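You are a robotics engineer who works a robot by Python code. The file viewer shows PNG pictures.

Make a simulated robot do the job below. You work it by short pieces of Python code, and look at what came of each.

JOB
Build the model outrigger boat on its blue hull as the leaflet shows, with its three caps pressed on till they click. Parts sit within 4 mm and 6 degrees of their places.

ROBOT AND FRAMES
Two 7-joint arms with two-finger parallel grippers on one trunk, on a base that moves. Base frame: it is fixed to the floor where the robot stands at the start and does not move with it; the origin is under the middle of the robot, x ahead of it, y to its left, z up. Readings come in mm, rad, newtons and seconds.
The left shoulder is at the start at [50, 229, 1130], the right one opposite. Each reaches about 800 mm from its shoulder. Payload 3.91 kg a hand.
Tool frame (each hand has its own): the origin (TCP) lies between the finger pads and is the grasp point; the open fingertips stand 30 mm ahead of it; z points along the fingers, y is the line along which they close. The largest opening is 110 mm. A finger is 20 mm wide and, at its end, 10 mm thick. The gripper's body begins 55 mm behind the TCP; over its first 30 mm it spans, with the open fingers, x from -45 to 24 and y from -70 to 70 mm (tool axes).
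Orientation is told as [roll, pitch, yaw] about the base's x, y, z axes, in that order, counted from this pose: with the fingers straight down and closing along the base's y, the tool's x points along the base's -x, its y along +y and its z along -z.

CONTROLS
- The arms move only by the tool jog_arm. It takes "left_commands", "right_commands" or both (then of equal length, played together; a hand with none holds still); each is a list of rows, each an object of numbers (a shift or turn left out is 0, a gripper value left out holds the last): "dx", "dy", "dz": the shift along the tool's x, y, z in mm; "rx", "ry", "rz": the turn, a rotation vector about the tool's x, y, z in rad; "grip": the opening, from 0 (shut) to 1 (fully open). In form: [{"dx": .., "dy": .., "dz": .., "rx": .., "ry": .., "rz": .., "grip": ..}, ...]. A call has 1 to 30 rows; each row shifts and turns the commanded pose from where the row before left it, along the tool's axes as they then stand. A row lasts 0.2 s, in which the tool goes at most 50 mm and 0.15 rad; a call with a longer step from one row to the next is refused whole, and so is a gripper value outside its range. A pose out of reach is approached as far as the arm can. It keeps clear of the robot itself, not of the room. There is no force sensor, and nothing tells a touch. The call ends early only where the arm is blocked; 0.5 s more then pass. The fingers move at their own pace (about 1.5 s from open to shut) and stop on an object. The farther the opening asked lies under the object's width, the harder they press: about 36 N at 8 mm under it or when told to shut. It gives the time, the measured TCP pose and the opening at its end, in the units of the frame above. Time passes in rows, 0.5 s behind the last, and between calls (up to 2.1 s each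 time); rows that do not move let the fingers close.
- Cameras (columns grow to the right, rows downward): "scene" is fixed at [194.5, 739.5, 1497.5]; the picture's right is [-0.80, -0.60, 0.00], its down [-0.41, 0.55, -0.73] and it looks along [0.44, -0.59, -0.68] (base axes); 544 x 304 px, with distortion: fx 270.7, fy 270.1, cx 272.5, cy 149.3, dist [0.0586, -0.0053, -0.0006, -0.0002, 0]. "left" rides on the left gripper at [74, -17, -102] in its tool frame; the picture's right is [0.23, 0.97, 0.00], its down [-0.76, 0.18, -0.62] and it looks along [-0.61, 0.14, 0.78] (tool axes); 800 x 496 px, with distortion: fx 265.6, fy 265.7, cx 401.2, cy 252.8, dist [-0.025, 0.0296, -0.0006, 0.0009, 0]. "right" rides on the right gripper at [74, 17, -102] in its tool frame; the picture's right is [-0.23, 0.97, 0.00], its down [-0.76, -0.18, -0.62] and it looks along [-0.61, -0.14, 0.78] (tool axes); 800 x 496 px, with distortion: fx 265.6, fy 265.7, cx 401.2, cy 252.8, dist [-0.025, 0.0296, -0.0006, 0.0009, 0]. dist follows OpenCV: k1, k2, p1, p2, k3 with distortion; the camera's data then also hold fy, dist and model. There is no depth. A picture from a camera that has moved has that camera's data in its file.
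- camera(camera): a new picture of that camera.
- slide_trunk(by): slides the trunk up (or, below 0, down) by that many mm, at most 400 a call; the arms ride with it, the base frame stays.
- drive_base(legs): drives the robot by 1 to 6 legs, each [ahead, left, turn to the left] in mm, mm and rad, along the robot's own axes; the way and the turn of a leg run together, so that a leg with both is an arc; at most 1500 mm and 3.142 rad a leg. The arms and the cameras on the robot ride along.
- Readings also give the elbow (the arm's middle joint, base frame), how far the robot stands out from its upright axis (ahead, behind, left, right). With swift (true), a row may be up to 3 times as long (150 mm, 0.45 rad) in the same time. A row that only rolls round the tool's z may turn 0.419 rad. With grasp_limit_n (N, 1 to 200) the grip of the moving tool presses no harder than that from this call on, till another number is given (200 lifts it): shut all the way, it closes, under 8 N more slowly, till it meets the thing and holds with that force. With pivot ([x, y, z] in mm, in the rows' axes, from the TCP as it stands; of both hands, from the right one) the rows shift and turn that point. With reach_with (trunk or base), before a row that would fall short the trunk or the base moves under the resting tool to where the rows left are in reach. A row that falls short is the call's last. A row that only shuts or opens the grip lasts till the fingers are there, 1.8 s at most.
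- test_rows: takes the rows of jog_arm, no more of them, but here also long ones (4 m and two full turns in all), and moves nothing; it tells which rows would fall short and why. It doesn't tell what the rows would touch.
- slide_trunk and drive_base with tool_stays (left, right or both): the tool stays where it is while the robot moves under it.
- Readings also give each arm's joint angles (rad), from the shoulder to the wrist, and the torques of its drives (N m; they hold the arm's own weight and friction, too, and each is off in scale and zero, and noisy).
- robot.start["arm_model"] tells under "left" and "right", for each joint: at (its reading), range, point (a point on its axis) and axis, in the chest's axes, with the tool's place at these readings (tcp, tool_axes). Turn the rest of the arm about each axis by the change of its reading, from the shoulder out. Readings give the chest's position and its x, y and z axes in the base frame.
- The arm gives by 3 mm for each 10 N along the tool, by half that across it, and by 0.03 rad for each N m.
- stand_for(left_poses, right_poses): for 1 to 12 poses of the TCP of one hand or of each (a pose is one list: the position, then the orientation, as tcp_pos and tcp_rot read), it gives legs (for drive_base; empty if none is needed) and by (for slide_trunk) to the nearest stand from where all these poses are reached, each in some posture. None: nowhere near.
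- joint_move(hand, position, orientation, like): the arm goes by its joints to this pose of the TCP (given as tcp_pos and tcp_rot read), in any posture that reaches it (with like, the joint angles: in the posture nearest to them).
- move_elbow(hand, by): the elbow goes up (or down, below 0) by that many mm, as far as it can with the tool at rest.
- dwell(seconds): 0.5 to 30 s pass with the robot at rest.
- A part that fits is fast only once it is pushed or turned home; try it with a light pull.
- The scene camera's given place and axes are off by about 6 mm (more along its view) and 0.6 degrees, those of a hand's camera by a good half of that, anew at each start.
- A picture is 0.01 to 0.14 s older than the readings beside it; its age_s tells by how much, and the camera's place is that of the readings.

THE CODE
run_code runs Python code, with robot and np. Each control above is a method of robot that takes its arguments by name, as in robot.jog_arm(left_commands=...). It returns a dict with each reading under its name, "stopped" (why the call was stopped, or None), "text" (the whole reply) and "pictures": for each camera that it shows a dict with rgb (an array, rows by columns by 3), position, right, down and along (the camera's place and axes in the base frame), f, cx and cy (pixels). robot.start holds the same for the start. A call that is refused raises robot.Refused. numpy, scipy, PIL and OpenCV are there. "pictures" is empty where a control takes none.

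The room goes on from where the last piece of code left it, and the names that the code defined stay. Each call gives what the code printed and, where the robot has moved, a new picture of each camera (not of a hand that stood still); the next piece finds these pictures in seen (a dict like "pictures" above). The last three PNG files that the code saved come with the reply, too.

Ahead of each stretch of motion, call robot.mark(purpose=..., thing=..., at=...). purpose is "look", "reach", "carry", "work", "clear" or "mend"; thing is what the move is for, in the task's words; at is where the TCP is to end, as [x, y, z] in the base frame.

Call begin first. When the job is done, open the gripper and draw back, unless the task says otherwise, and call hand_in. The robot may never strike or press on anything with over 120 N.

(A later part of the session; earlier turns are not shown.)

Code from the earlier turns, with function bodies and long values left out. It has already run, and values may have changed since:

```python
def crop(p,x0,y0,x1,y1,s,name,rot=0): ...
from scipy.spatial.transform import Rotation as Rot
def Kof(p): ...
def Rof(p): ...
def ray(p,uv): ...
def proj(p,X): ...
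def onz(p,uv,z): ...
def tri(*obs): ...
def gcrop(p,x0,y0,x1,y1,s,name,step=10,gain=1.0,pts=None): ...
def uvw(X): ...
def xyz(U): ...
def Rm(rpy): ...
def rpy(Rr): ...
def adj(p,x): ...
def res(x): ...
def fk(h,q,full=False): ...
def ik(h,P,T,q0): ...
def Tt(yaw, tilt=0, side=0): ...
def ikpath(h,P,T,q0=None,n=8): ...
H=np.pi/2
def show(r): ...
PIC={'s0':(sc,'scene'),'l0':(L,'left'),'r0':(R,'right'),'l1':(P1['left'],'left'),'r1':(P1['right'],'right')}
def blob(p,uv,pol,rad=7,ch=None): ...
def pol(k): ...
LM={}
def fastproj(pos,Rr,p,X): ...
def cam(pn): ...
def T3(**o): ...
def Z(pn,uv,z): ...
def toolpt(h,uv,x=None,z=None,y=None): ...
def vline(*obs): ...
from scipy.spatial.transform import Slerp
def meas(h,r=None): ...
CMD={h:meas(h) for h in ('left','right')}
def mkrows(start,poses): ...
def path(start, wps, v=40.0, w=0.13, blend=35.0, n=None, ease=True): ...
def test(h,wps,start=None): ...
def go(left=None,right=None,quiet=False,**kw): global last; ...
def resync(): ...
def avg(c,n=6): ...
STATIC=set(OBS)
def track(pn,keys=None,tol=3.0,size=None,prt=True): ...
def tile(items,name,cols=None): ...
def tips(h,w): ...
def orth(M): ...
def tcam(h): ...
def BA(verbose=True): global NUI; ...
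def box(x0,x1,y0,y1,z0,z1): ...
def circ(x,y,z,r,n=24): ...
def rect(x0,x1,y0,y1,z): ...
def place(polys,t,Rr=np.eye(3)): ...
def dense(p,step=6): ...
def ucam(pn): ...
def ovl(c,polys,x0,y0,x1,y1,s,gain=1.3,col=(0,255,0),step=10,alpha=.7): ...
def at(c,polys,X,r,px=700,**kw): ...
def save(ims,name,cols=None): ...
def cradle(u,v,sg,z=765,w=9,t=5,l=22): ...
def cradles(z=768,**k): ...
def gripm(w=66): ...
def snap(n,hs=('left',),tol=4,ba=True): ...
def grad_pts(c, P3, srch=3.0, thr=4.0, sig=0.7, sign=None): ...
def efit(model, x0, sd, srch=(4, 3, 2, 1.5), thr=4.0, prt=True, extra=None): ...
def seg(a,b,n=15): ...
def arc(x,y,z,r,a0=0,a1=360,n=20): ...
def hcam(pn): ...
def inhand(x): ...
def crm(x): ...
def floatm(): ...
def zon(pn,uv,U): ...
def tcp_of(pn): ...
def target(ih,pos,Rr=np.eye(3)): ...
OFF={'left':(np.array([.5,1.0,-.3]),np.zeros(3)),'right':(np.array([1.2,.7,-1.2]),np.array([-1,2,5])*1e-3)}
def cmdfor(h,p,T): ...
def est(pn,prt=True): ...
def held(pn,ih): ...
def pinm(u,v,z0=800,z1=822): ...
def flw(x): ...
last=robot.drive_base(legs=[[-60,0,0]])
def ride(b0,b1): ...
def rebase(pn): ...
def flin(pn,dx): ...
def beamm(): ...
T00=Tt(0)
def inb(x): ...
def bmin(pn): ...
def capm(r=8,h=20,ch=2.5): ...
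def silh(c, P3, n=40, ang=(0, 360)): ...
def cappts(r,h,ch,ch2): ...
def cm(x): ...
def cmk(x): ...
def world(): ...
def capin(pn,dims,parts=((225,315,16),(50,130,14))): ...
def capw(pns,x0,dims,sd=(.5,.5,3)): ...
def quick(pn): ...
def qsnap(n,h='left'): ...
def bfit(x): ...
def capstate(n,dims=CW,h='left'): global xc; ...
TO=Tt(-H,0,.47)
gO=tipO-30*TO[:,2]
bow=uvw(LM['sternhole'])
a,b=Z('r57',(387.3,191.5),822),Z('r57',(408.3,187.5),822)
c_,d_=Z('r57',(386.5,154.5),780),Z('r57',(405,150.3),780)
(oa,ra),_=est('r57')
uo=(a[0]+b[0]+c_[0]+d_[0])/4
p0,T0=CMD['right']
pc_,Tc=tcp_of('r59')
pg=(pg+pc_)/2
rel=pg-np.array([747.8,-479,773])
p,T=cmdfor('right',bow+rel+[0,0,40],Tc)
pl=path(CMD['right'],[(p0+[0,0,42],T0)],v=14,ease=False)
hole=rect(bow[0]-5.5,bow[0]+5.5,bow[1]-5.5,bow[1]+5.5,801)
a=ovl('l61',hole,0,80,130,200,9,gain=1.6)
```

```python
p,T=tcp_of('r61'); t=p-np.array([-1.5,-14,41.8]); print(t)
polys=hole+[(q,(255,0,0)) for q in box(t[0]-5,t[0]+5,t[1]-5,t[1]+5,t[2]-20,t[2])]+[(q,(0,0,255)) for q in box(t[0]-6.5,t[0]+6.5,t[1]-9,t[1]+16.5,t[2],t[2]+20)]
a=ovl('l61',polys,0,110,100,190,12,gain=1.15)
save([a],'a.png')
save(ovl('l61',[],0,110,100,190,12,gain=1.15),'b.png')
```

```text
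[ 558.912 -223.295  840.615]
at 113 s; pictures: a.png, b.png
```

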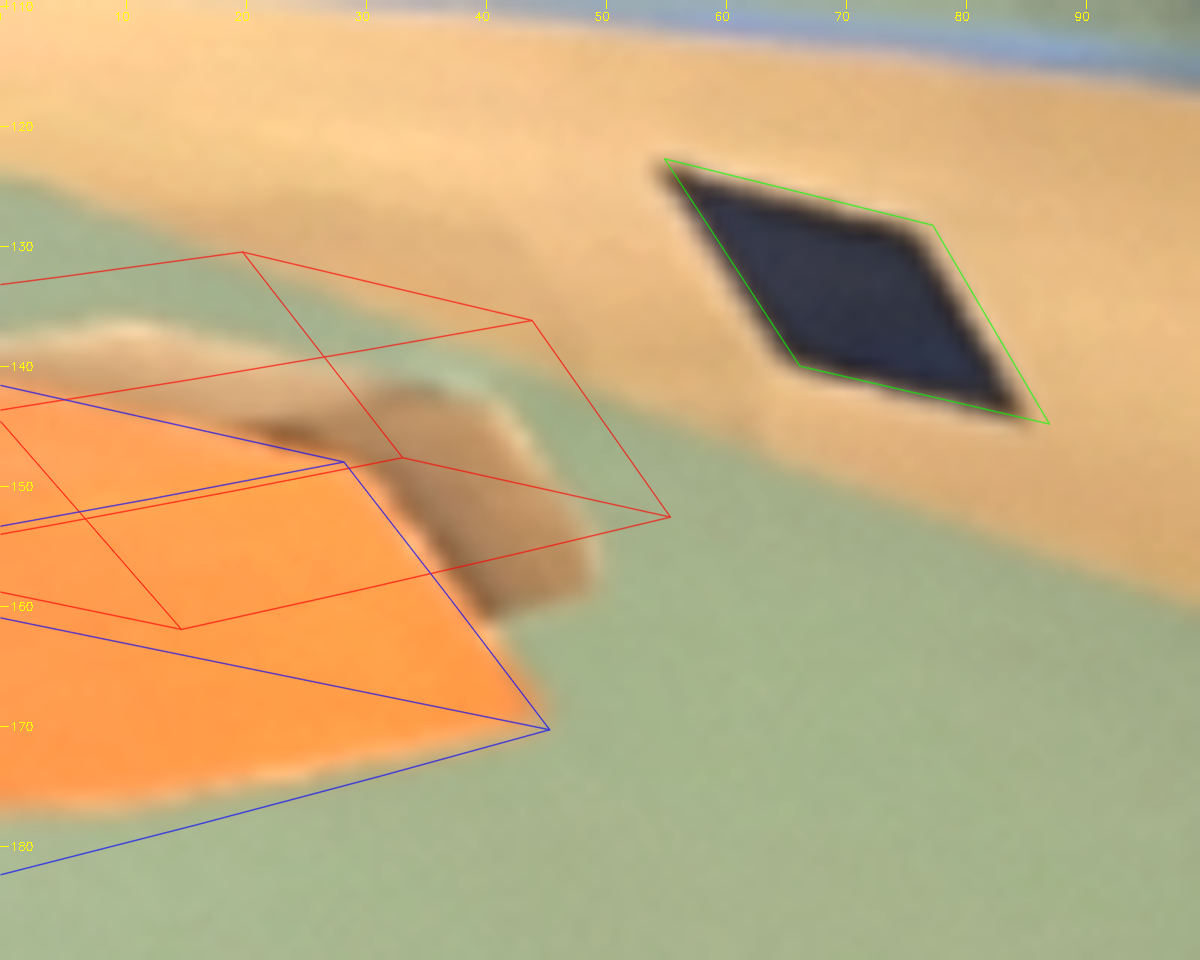

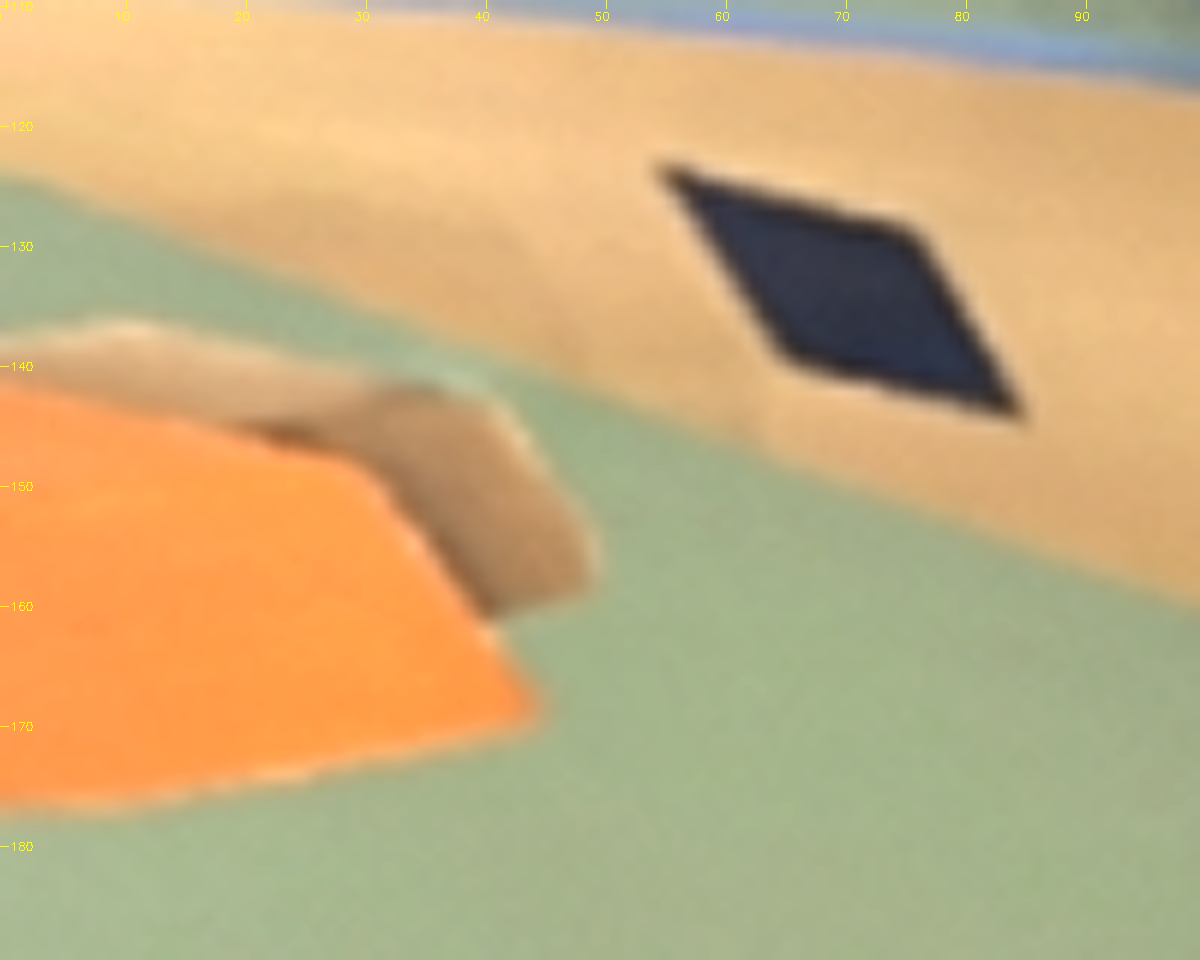

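```python
c=ucam('l61')
def az(uv):
    o,d=ray(c,uv); return o,d
def vat(uv,u):
    o,d=ray(c,uv); s=(u-o[0])/d[0]; return (o+s*d).round(2)
print('plate corners',vat((29,148),t[0]-6.5),vat((45,169.5),t[0]+6.5), vat((0,141.3),t[0]-6.5))
for w in (4.5,5):
  print(w)
  print(' -u-v edge',vat((1,138.3),t[0]-w),vat((10,136.3),t[0]-w))
  print(' -u+v edge',vat((21,145),t[0]-w),vat((33,142.2),t[0]-w))
  print(' +u+v edge',vat((41.5,161),t[0]+w),vat((49,159),t[0]+w))
  print(' bottom',vat((20,138.5),t[0]-w),vat((40,143),t[0]-w+1),vat((49.5,155),t[0]+w-1))
for uv in [(54,123),(76,128.7),(85.3,144.5),(65,139.5)]: print(Z('l61',uv,801))
print(LM['sternhole'] if 'sternhole' in LM else None, uvw(LM['sternhole']))
```

```text
plate corners [ 552.41 -206.64  840.42] [ 565.41 -207.58  839.84] [ 552.41 -217.39  840.19]
4.5
 -u-v edge [ 554.41 -224.17  833.58] [ 554.41 -224.84  829.13]
 -u+v edge [ 554.41 -214.7   835.93] [ 554.41 -215.28  829.83]
 +u+v edge [ 563.41 -212.58  834.47] [ 563.41 -212.7   830.5 ]
 bottom [ 554.41 -221.13  829.01] [ 555.41 -215.14  827.24] [ 562.41 -214.59  827.37]
5
 -u-v edge [ 553.91 -223.14  834.39] [ 553.91 -223.81  829.96]
 -u+v edge [ 553.91 -213.72  836.73] [ 553.91 -214.29  830.66]
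 +u+v edge [ 563.91 -213.48  833.73] [ 563.91 -213.59  829.74]
 bottom [ 553.91 -220.12  829.85] [ 554.91 -214.16  828.08] [ 562.91 -215.5   826.58]
[ 553.3 -229.7  801. ]
[ 553.5 -218.9  801. ]
[ 564. -219.  801.]
[ 563.7 -229.5  801. ]
[593.994 -92.031 802.064] [ 558.068 -223.292  802.064]
at 113 s; pictures: none, as the robot has not moved
```

```python
polys=[(q,(0,0,255)) for q in box(t[0]-6.5,t[0]+6.5,t[1]-9,t[1]+16.3,t[2],t[2]+20)]
a=ovl('r61',polys,365,160,435,260,10,gain=1.15)
save([a,ovl('r61',[],365,160,435,260,10,gain=1.15)],'a.png')
print(ucam('r61')['position'])
```

```text
[ 573.808 -217.154 1004.425]
at 113 s; pictures: a.png
```

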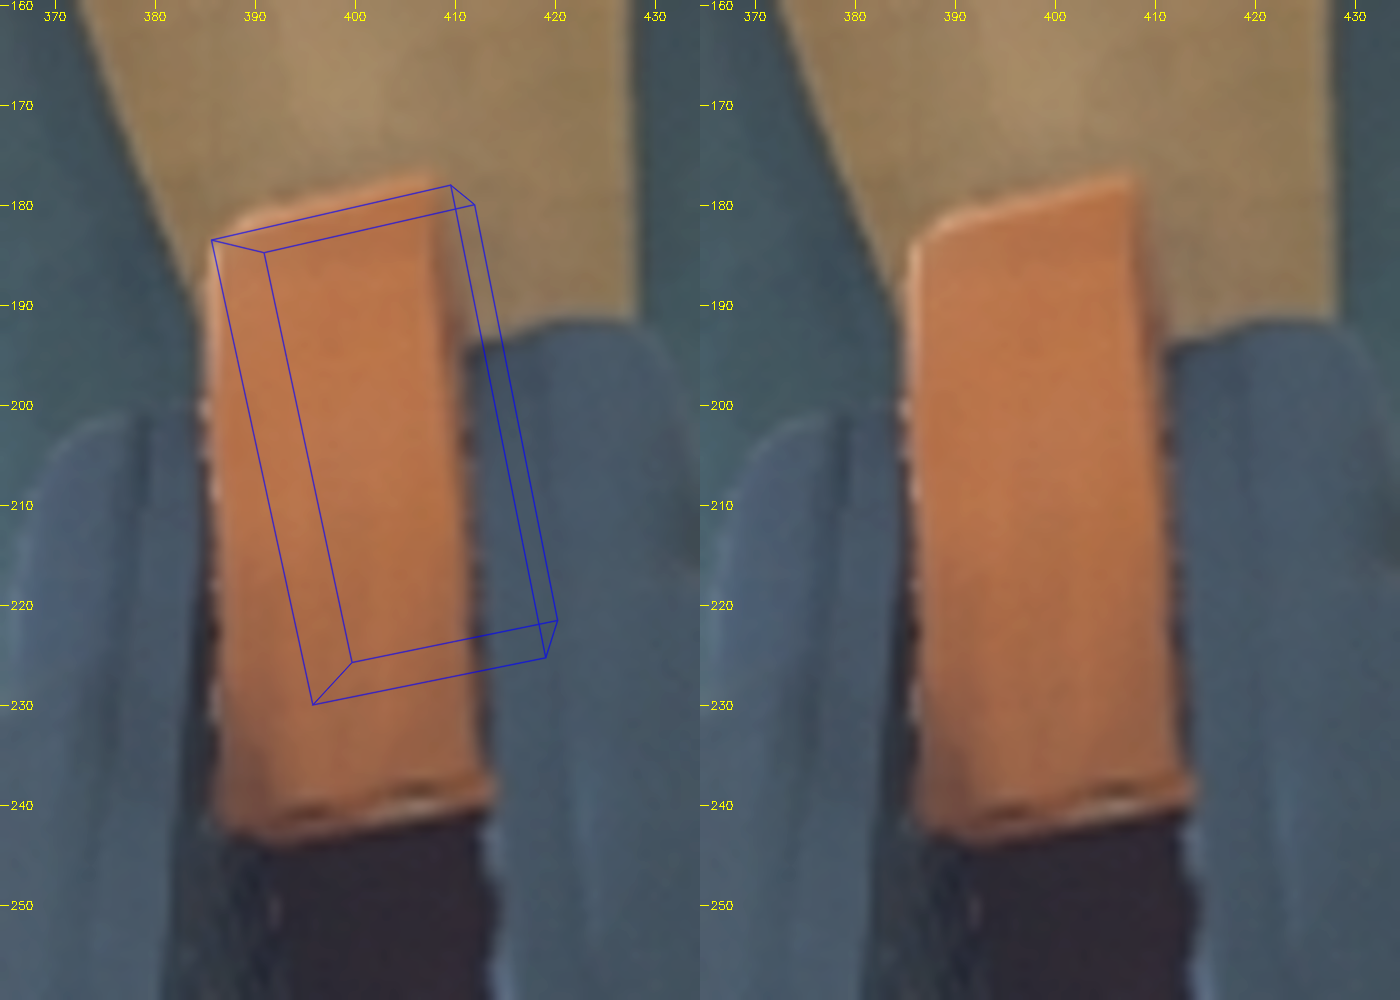

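```python
p,T=tcp_of('r61'); relT=np.array([558.6,-218.3,840.9])-p; print(relT)
HB=np.array([558.35,-223.8,801.3])
tgt=CMD['right'][0]+(HB+[0,0,14.5]-(p+relT))
robot.mark(purpose='carry',thing='orange ornament',at=list(xyz(tgt-[0,0,14.5])))
go(right=path(CMD['right'],[(tgt,CMD['right'][1],None)],v=12))
for k in ('sternhole',):
    if k in STATIC: STATIC.remove(k)
snap(62,('left','right'))
est('l62');est('r62')
p,T=tcp_of('r62'); t=p+relT; print(t)
ten=lambda t:[(q,(255,0,0)) for q in box(t[0]-4.85,t[0]+4.85,t[1]-4.85,t[1]+4.85,t[2]-12,t[2])]
hole=rect(HB[0]-5.5,HB[0]+5.5,HB[1]-5.5,HB[1]+5.5,HB[2])
save([ovl('l62',hole+ten(t),15,105,105,180,10,gain=1.15),ovl('l62',[],15,105,105,180,10,gain=1.15)],'a.png')
```

```text
[  1.188  18.995 -41.515]
right at [ 557.8 -244.4  857.5] err [ 0.9 -0.2  0. ] rot err [ 0.  1. -2.] w 12.1 q [ 1.49  0.8  -1.57  2.09 -1.51  1.1  -0.3 ] t 114.5
l62 {'screw_nl': [0.2, 0.6], 'rack_l': [-0.5, 0.1], 'rack_r': [-0.2, 0.0], 'screw_fr': [0.8, 0.1], 'screw_nr': [1.7, 0.7], 'masthole': [0.9, 0.4]}
r62 {'screw_fr': [-0.9, 0.4], 'screw_nr': [-0.3, 0.1]}
offset by camera [ 0.75 -0.55  1.63] [ 0.9 -0.4  2. ] by reading [-0.37 -1.32  0.9 ] [-0.   1.   1.1]
offset by camera [1.23 0.24 0.16] [ 0.9  0.8 -1.8] by reading [ 0.87 -0.2   0.03] [ 0.5  0.7 -1.6]
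[ 559.36  -225.012  816.113]
at 115 s; pictures: scene, right, a.png
```

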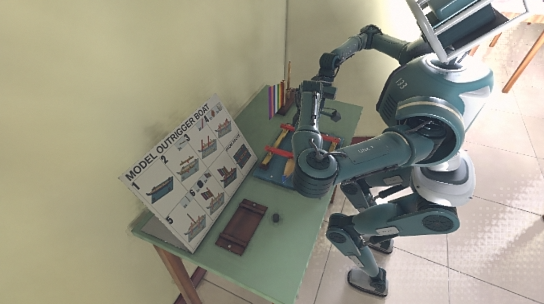

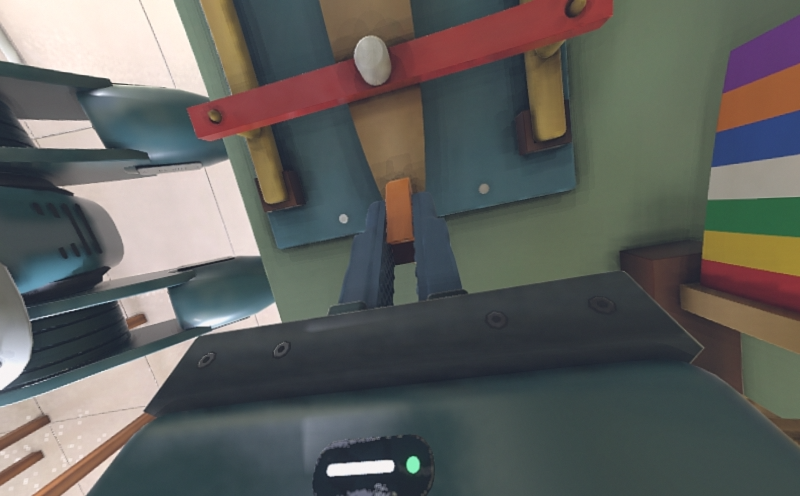

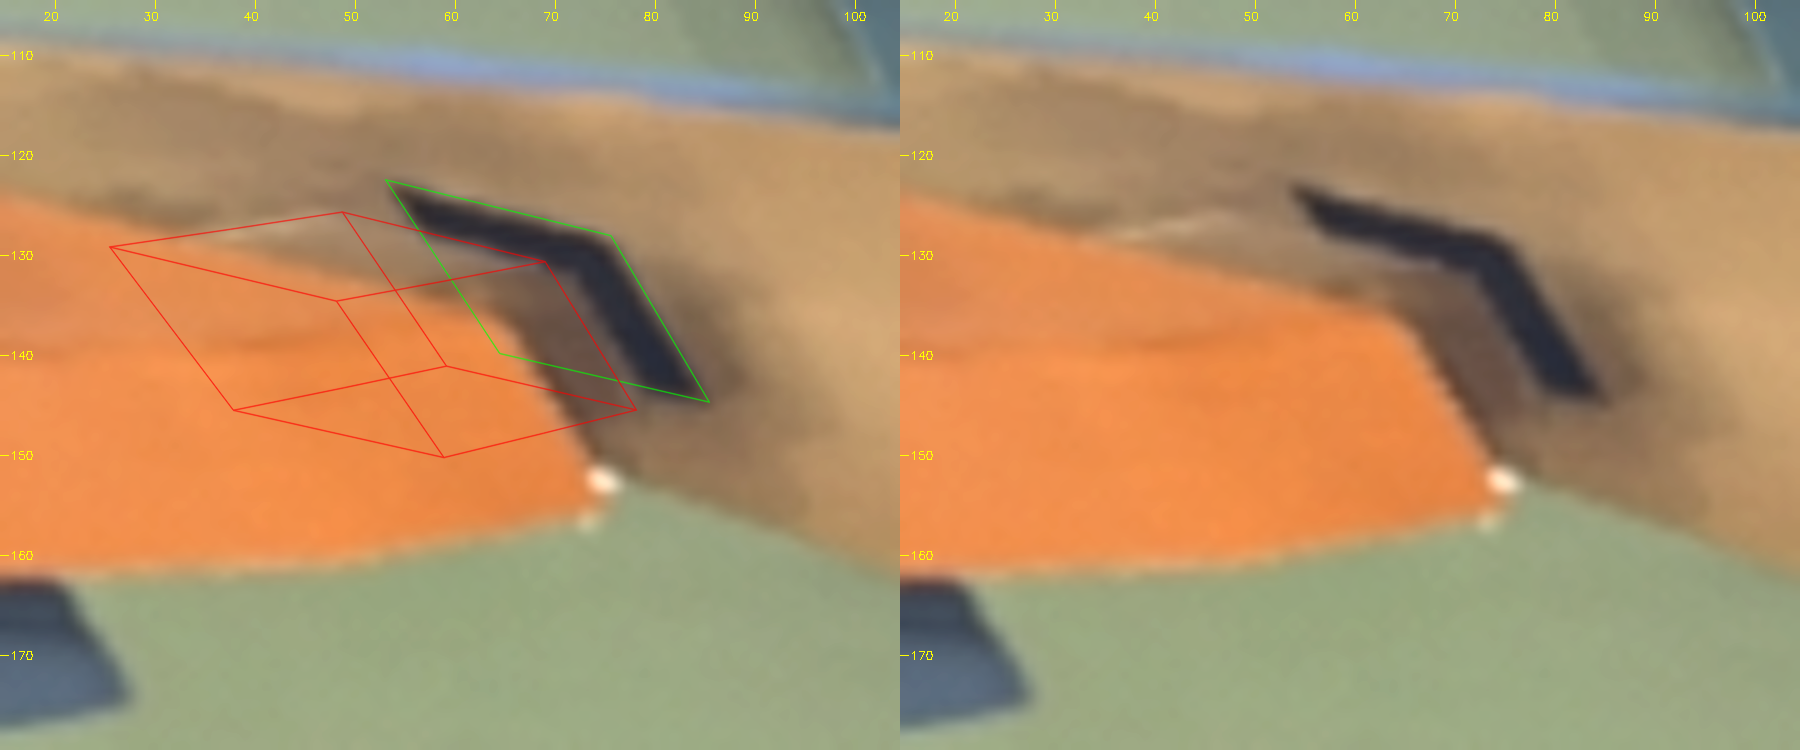

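```python
c0,T0=CMD['right']
robot.mark(purpose='carry',thing='orange ornament',at=list(xyz(c0+[-.7,.4,-15])))
go(right=[(c0+[-.7,.4,-1.2],T0,None),(c0+[-.7,.4,-4],T0,None),(c0+[-.7,.4,-7.5],T0,None),(c0+[-.7,.4,-10],T0,None)])
snap(63,('left','right'))
est('l63');est('r63')
p,T=tcp_of('r63'); t=p+relT; print(t)
plate=lambda t:[(q,(0,0,255)) for q in rect(t[0]-6.4,t[0]+6.4,t[1]-12,t[1]+12,t[2])]
save([ovl('l63',hole+plate(t),25,105,115,180,10,gain=1.15),ovl('l63',[],25,105,115,180,10,gain=1.15)],'a.png')
```

```text
right at [ 557.6 -243.8  847.1] err [ 1.3  0.1 -0.4] rot err [ 0.  1. -2.] w 12.1 q [ 1.47  0.79 -1.58  2.09 -1.54  1.08 -0.3 ] t 115.7
l63 {'screw_nl': [0.2, 0.6], 'rack_l': [-0.5, 0.1], 'rack_r': [-0.2, 0.1], 'screw_fr': [0.9, 0.2], 'screw_nr': [1.6, 0.7], 'masthole': [0.9, 0.5]}
r63 {'screw_fr': [-2.3, 0.3], 'screw_nr': [-1.5, 0.1]}
offset by camera [ 0.71 -0.59  1.6 ] [ 1.1 -0.4  2. ] by reading [-0.47 -1.3   0.9 ] [2.  1.  1.1]
offset by camera [ 0.57  0.28 -0.77] [-0.2 -1.6 -1. ] by reading [ 1.32  0.08 -0.37] [ 0.5  0.7 -1.6]
[ 557.999 -224.578  805.188]
at 116 s; pictures: scene, right, a.png
```

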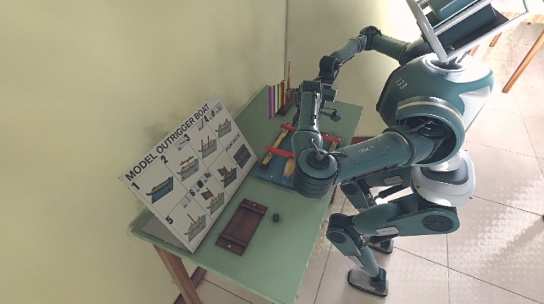

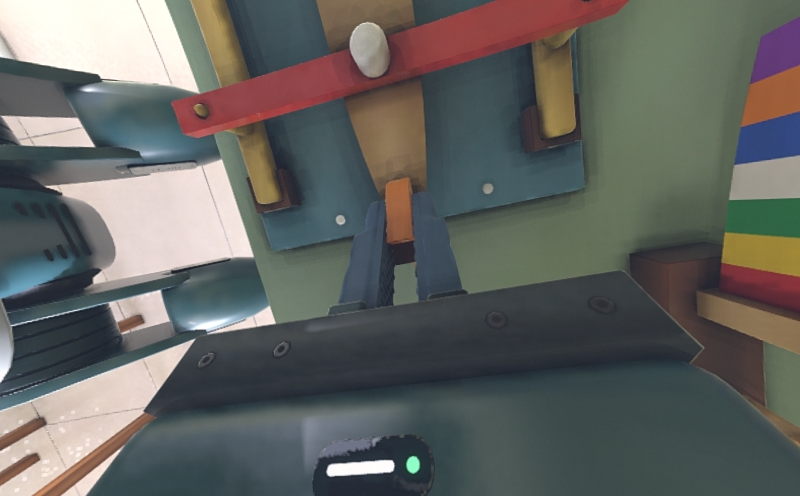

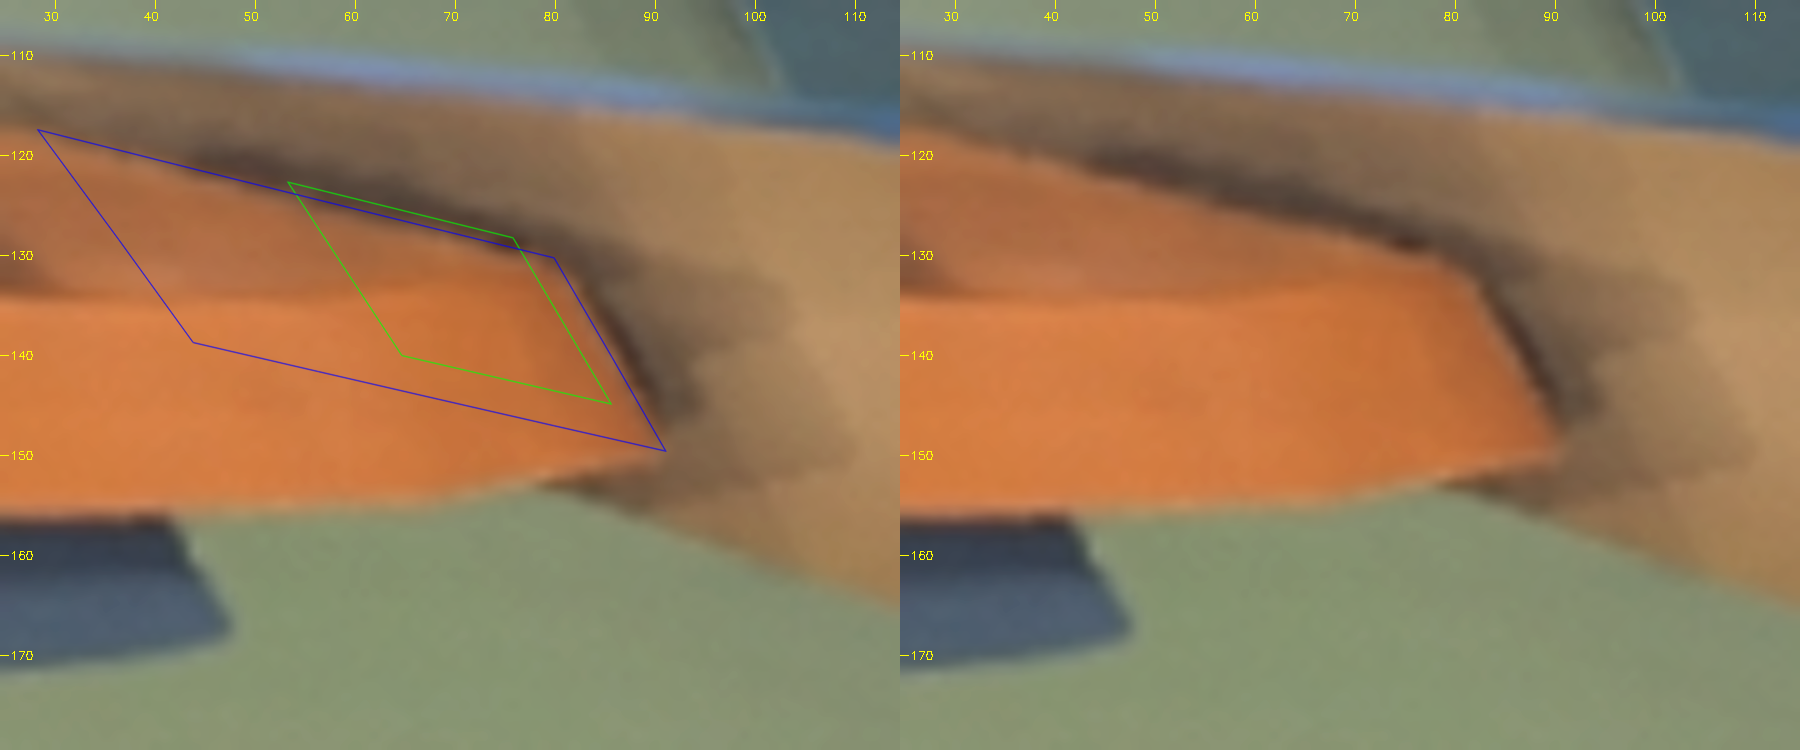

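```python
c0,T0=CMD['right']
robot.mark(purpose='work',thing='orange ornament',at=list(xyz(c0+[0,0,-6])))
go(right=[(c0+[0,0,-3],T0,None),(c0+[0,0,-5],T0,None),(c0+[0,0,-6],T0,None)])
snap(64,('left','right'))
est('l64');est('r64')
p,T=tcp_of('r64'); t=p+relT; print(t)
save([ovl('l64',hole+plate(HB),25,105,115,180,10,gain=1.15),ovl('l64',[],25,105,115,180,10,gain=1.15)],'a.png')
```

```text
right at [ 557.  -242.2  843.3] err [0.8 1.6 1.8] rot err [ 2.  1. -2.] w 12.1 q [ 1.46  0.79 -1.59  2.09 -1.55  1.07 -0.31] t 116.4
l64 {'screw_nl': [0.2, 0.5], 'rack_l': [-0.5, 0.1], 'rack_r': [-0.1, -0.1], 'screw_fr': [0.7, 0.1], 'screw_nr': [1.6, 0.6], 'masthole': [0.8, 0.4]}
r64 {'screw_fr': [-0.3, -1.3], 'screw_nr': [0.1, -1.3]}
offset by camera [ 0.65 -0.59  1.77] [ 1.  -1.   1.9] by reading [-0.59 -1.37  1.1 ] [2.  1.  1.1]
offset by camera [0.92 0.17 1.29] [ 2.1 -0.  -1.6] by reading [0.75 1.65 1.83] [ 2.5  0.7 -1.6]
[ 558.346 -224.682  801.251]
at 116 s; pictures: scene, right, a.png
```

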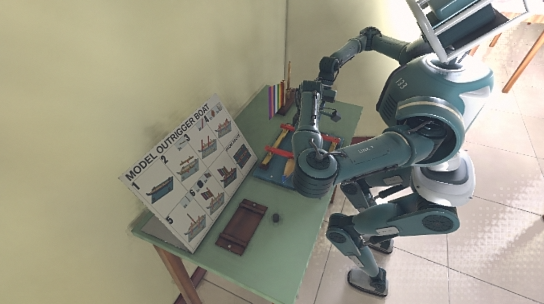

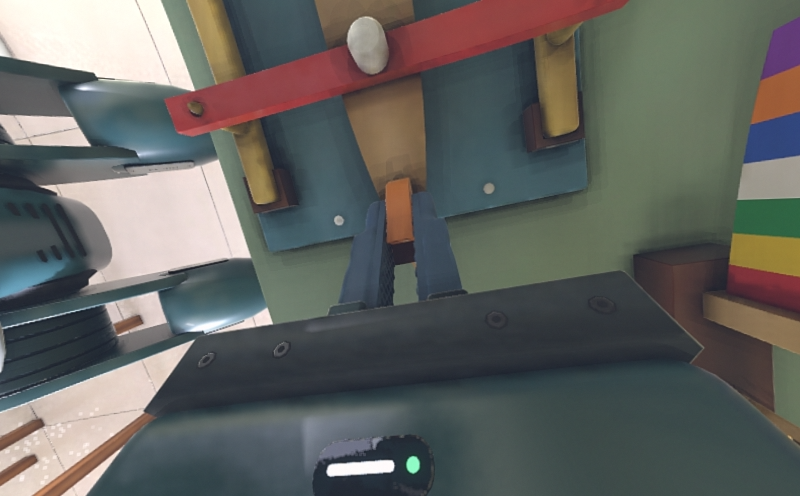

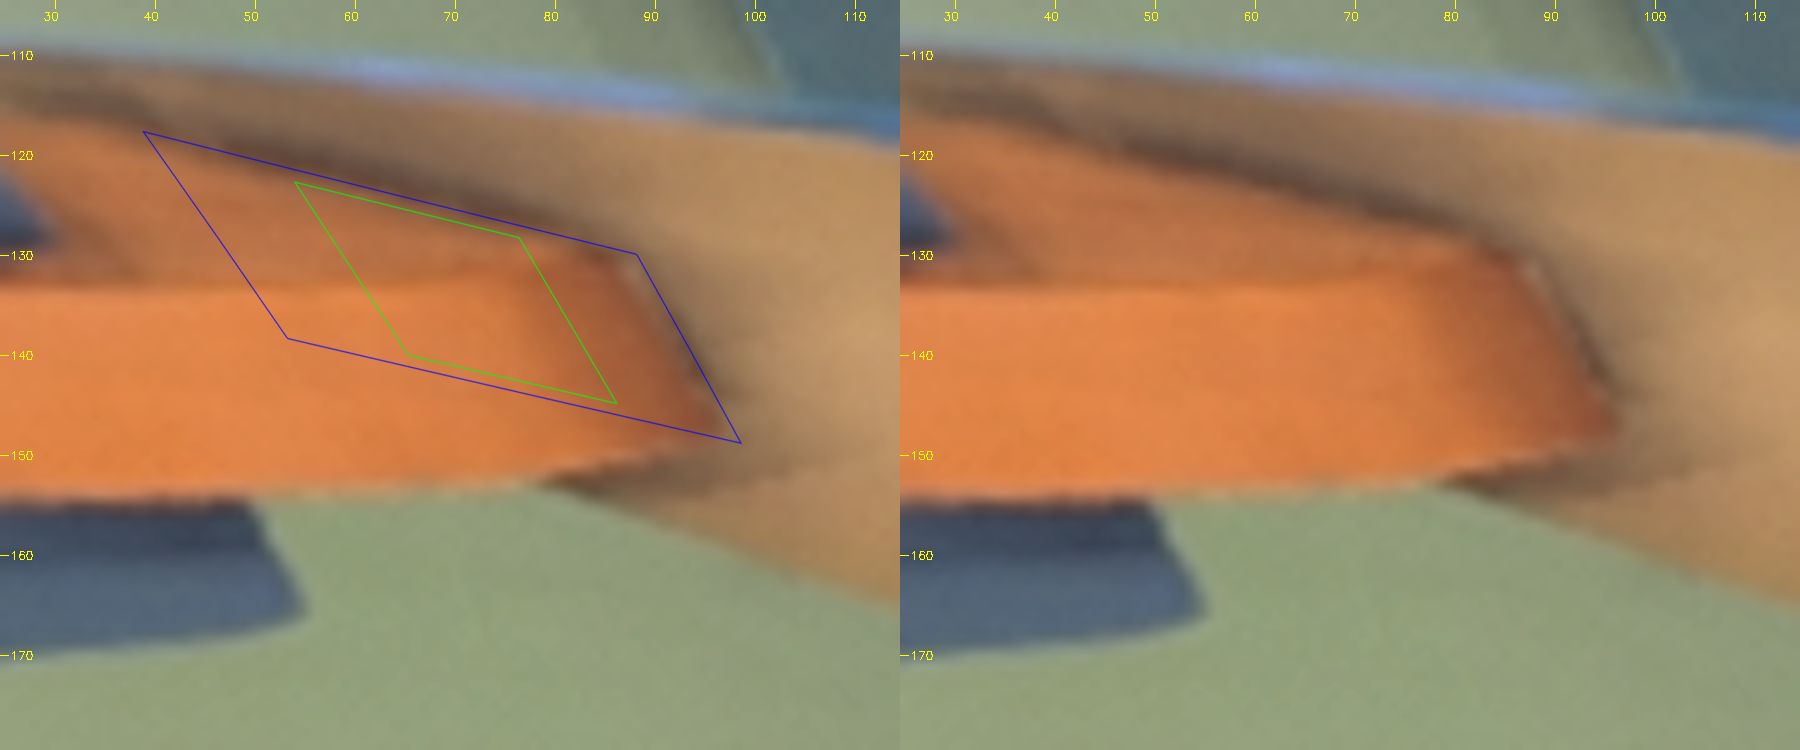

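```python
CH=uvw(last['chest position']); print(CH)
def chain(h,poses,dz,q0=None):
    q=np.array(last[h+'_joint angles']) if q0 is None else q0; prev=CMD[h]
    for nm,p,T in poses:
        for s in np.linspace(0,1,6)[1:]:
            pp=prev[0]+(np.array(p)-prev[0])*s; TT=Slerp([0,1],Rot.from_matrix([prev[1],T]))(s).as_matrix()
            q,e=ik(h,pp-CH-[0,0,dz],TT,q)
        prev=(np.array(p,float),T); el=fk(h,q,True)[2][3]+CH+[0,0,dz]
        print('  ',nm,q.round(2),'e %.1f'%e,'elbow',el.round(0))
TR=Tt(-H)
for dz in (0,120,220):
    print(dz)
    chain('right',[('mast',(750,-404,930),TR),('up',(750,-404,1030),TR),('over',(558,-99,1030),TR),('in',(558,-99,960),TR),('sail',(748,-330,892),TR),('up',(748,-330,1030),TR),('over',(558,-99,1115),TR),('dn',(558,-99,960),TR)],dz)
    chain('left',[('cap',(537,230,775),T00),('wait',(480,90,1000),T00),('top0',(558,-99,1025),T00),('top90',(558,-99,1025),Tt(H))],dz)
```

```text
[ 177.63  -177.918 1054.2  ]
0
   mast [ 1.73  0.58 -1.63  1.2  -1.46  1.65 -0.95] e 0.0 elbow [ 495. -560. 1095.]
   up [ 1.88  0.51 -1.58  1.05 -1.4   1.83 -1.01] e 0.0 elbow [ 494. -541. 1140.]
   over [ 1.97  0.02 -1.49  1.46 -1.18  1.69 -0.09] e 0.0 elbow [ 513. -393. 1176.]
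   in [ 1.86  0.03 -1.58  1.56 -1.28  1.57 -0.05] e 0.0 elbow [ 525. -398. 1143.]
   sail [ 1.7   0.44 -1.71  1.2  -1.43  1.54 -0.82] e 0.0 elbow [ 515. -520. 1089.]
   up [ 1.91  0.36 -1.63  1.02 -1.33  1.78 -0.89] e 0.0 elbow [ 508. -498. 1152.]
   over [ 2.14 -0.02 -1.46  1.26 -1.04  1.81 -0.19] e 0.0 elbow [ 487. -379. 1223.]
   dn [ 1.92  0.03 -1.64  1.56 -1.22  1.52 -0.06] e 0.0 elbow [ 520. -397. 1158.]
   cap [ 1.43  1.47 -1.72  1.98  1.44 -1.31  0.52] e 0.0 elbow [ 277.  358. 1044.]
   wait [ 1.89  1.24 -1.38  2.29  1.99 -1.87  1.12] e 0.0 elbow [ 339.  338. 1095.]
   top0 [ 1.91  0.52 -1.44  1.86  1.95 -1.76  1.4 ] e 0.0 elbow [ 490.  187. 1151.]
   top90 [ 2.08  0.52 -1.64  1.86  2.05 -1.62  2.91] e 0.0 elbow [ 471.  188. 1190.]
120
   mast [ 1.54  0.58 -1.71  1.21 -1.54  1.42 -0.95] e 0.0 elbow [ 497. -561. 1164.]
   up [ 1.7   0.59 -1.65  1.21 -1.46  1.6  -0.95] e 0.0 elbow [ 495. -562. 1208.]
   over [ 1.74  0.04 -1.61  1.6  -1.4   1.54 -0.02] e 0.0 elbow [ 534. -399. 1227.]
   in [ 1.63  0.03 -1.71  1.61 -1.51  1.43 -0.  ] e 0.0 elbow [ 538. -396. 1191.]
   sail [ 1.51  0.41 -1.78  1.15 -1.53  1.33 -0.83] e 0.0 elbow [ 519. -512. 1151.]
   up [ 1.73  0.43 -1.7   1.19 -1.42  1.57 -0.83] e 0.0 elbow [ 514. -519. 1217.]
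   over [ 1.93  0.03 -1.55  1.52 -1.21  1.62 -0.07] e 0.0 elbow [ 518. -396. 1284.]
   dn [ 1.69  0.02 -1.77  1.61 -1.45  1.37 -0.01] e 0.0 elbow [ 536. -393. 1208.]
   cap [ 1.22  1.31 -1.86  1.78  1.32 -0.98  0.56] e 0.0 elbow [ 318.  346. 1135.]
   wait [ 1.63  1.32 -1.57  2.41  1.63 -1.6   1.09] e 0.0 elbow [ 323.  347. 1180.]
   top0 [ 1.67  0.55 -1.55  1.99  1.68 -1.61  1.45] e 0.0 elbow [ 501.  196. 1202.]
   top90 [ 2.02  0.5  -1.93  1.99  1.88 -1.3   2.95] e 0.0 elbow [ 484.  183. 1289.]
220
   mast [ 1.38  0.51 -1.76  1.07 -1.59  1.24 -0.99] e 0.0 elbow [ 501. -542. 1217.]
   up [ 1.55  0.58 -1.72  1.21 -1.53  1.42 -0.95] e 0.0 elbow [ 497. -561. 1265.]
   over [ 1.54  0.03 -1.71  1.59 -1.6   1.43 -0.  ] e 0.0 elbow [ 538. -396. 1263.]
   in [ 1.43  0.   -1.81  1.53 -1.71  1.33 -0.01] e 0.0 elbow [ 534. -389. 1225.]
   sail [ 1.32  0.32 -1.8   0.96 -1.59  1.18 -0.9 ] e 0.0 elbow [ 517. -486. 1195.]
   up [ 1.56  0.43 -1.74  1.18 -1.52  1.41 -0.82] e 0.0 elbow [ 518. -517. 1267.]
   over [ 1.72  0.04 -1.63  1.6  -1.42  1.51 -0.01] e 0.0 elbow [ 535. -398. 1320.]
   dn [ 1.47 -0.01 -1.86  1.53 -1.66  1.28 -0.01] e 0.0 elbow [ 535. -385. 1238.]
   cap [ 1.03  1.11 -1.92  1.51  1.3  -0.75  0.56] e 0.0 elbow [ 358.  320. 1189.]
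   wait [ 1.39  1.29 -1.73  2.36  1.3  -1.38  1.1 ] e 0.0 elbow [ 331.  343. 1253.]
   top0 [ 1.45  0.55 -1.63  1.98  1.42 -1.5   1.44] e 0.0 elbow [ 501.  195. 1239.]
   top90 [ 1.14  0.52 -1.29  1.98  1.25 -1.76  2.95] e 0.0 elbow [ 484.  188. 1163.]
at 116 s; pictures: none, as the robot has not moved
```

```python
c0,T0=CMD['right']
print(test('right',[(c0-T0[:,2]*70,T0),((680,-380,1000),TR),((750,-404,1000),TR),((750,-404,925),TR),((750,-404,1030),TR),((558,-99,1030),TR),((558,-99,960),TR),((558,-99,1040),TR),((748,-330,1000),TR),((748,-330,892),TR),((748,-330,1050),TR),((558,-99,1125),TR),((558,-99,960),TR)]))
print(test('left',[((537,230,830),T00),((537,230,775),T00),((537,230,850),T00),((490,110,990),T00),((558,-99,1050),T00),((558,-99,1000),T00)]))
print(test('left',[((537,230,830),T00),((537,230,775),T00),((537,230,850),T00),((500,130,990),Tt(-.6)),((558,-99,1050),Tt(-.6)),((558,-99,1000),Tt(-.6))]))
```

```text
every row is in reach
every row is in reach
every row is in reach
at 116 s; pictures: scene
```

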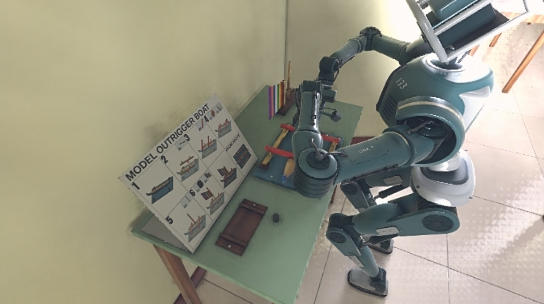

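```python
c0,T0=CMD['right']
robot.mark(purpose='clear',thing='orange ornament',at=list(xyz(c0-T0[:,2]*90)))
go(right=[(c0+[0,0,1],T0,.34)],quiet=True)
pr=path(CMD['right'],[(c0-T0[:,2]*92,T0,None),((670,-370,1012),TR,None),((749.5,-404.5,1008),TR,None)],v=40)
pl=path(CMD['left'],[((533,170,890),T00,None),((536.2,230.2,822),T00,None)],v=35,n=len(pr))
go(right=pr[:3],quiet=True) if False else None
robot.mark(purpose='reach',thing='mast (right hand) and black cap (left hand)',at=list(xyz(np.array([749.5,-404.5,1008]))))
go(left=pl,right=pr)
snap(65,('left','right'))
est('l65');est('r65')
```

```text
left at [535.8 233.1 822.8] err [-0.4  2.9  0.8] rot err [-0.  1.  1.] w 37.5 q [ 1.45  1.51 -1.59  2.01  1.5  -1.45  0.51] t 119.7
right at [ 749.9 -403.1 1009.7] err [0.4 1.4 1.7] rot err [ 1. -1. -2.] w 37.0 q [ 1.82  0.54 -1.54  1.1  -1.44  1.8  -0.99] t 119.7
l65 {'screw_nl': [-2.0, -0.3], 'screw_fl': [-0.6, 0.9], 'rack_l': [0.4, 0.6]}
r65 {}
offset by camera [1.48 1.69 2.45] [0.3 1.7 2.8] by reading [-0.44  2.85  0.8 ] [-0.   1.   1.1]
offset by camera [-0.46  1.37 -1.23] [ 1.1 -0.8 -1.8] by reading [0.44 1.37 1.7 ] [ 1.  -1.  -2.1]
at 120 s; pictures: scene, right, left
```

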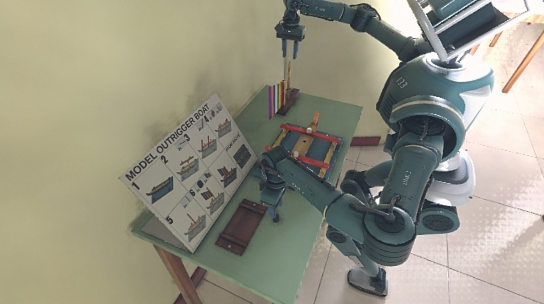

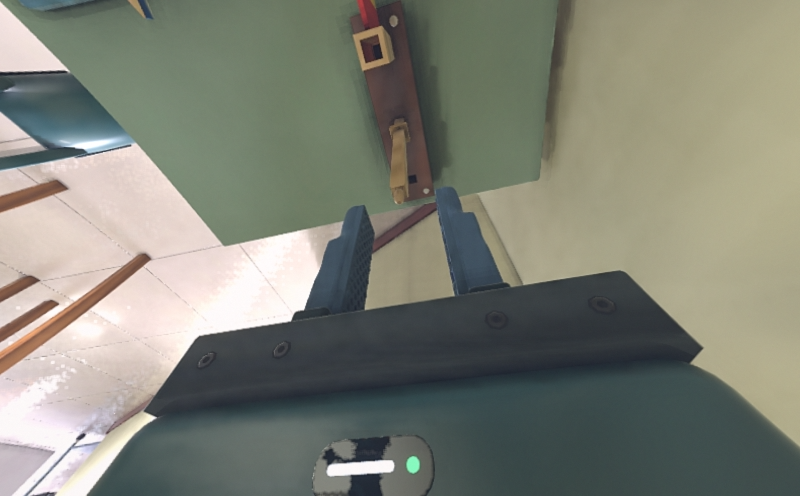

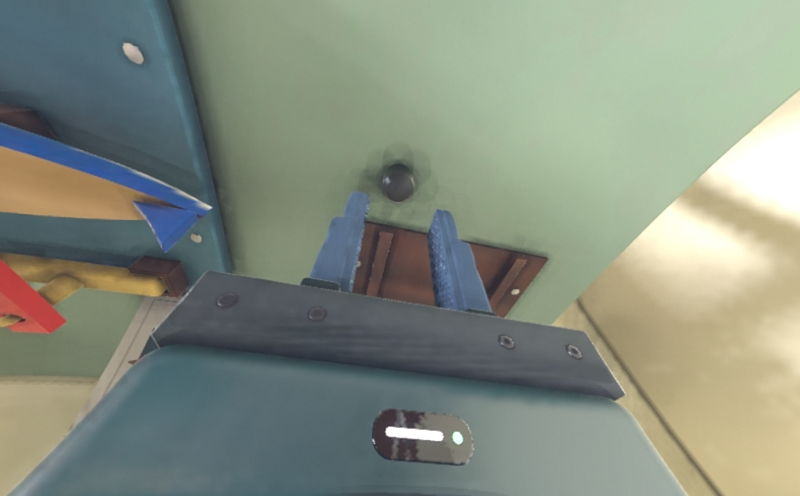

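```python
def mastm(top,foot_xy,zf=773):
    pass
sq=lambda c,z,w: rect(c[0]-w,c[0]+w,c[1]-w,c[1]+w,z)
M0=np.array([749.5,-404.5])
polys=sq(M0,773,5)+sq(M0,948,5)+sq(M0,807,8)+circ(*M0,961.5,2.5)+sq((747.7,-329.6),902,9)+rect(724,774,-504,-304,773)
save([ovl('r65',polys,370,105,440,215,9,gain=1.5),ovl('r65',[],370,105,440,215,9,gain=1.5)],'a.png')
save([ovl('r65',polys,340,0,420,80,10,gain=1.5),ovl('r65',[],340,0,420,80,10,gain=1.5)],'b.png')
CB=(10.4,21.9,4.2,2.5)
xb=capw(['l65'],[536.7,230.2,740.],CB,sd=(2,2,.3))
save([ovl('l65',place(capm(10.4,21.9,4.2),xb),365,150,435,215,10,gain=1.5),ovl('l65',[],365,150,435,215,10,gain=1.5)],'c.png')
print(tcp_of('l65')[0],tcp_of('r65')[0])
```

```text
fit [536.868 230.397 740.183] 
 sd [0.172 0.127 0.29 ]
 res [(32, 40, 0.49)]
[537.676 231.891 824.454] [ 749.036 -403.135 1006.773]
at 120 s; pictures: a.png, b.png, c.png
```

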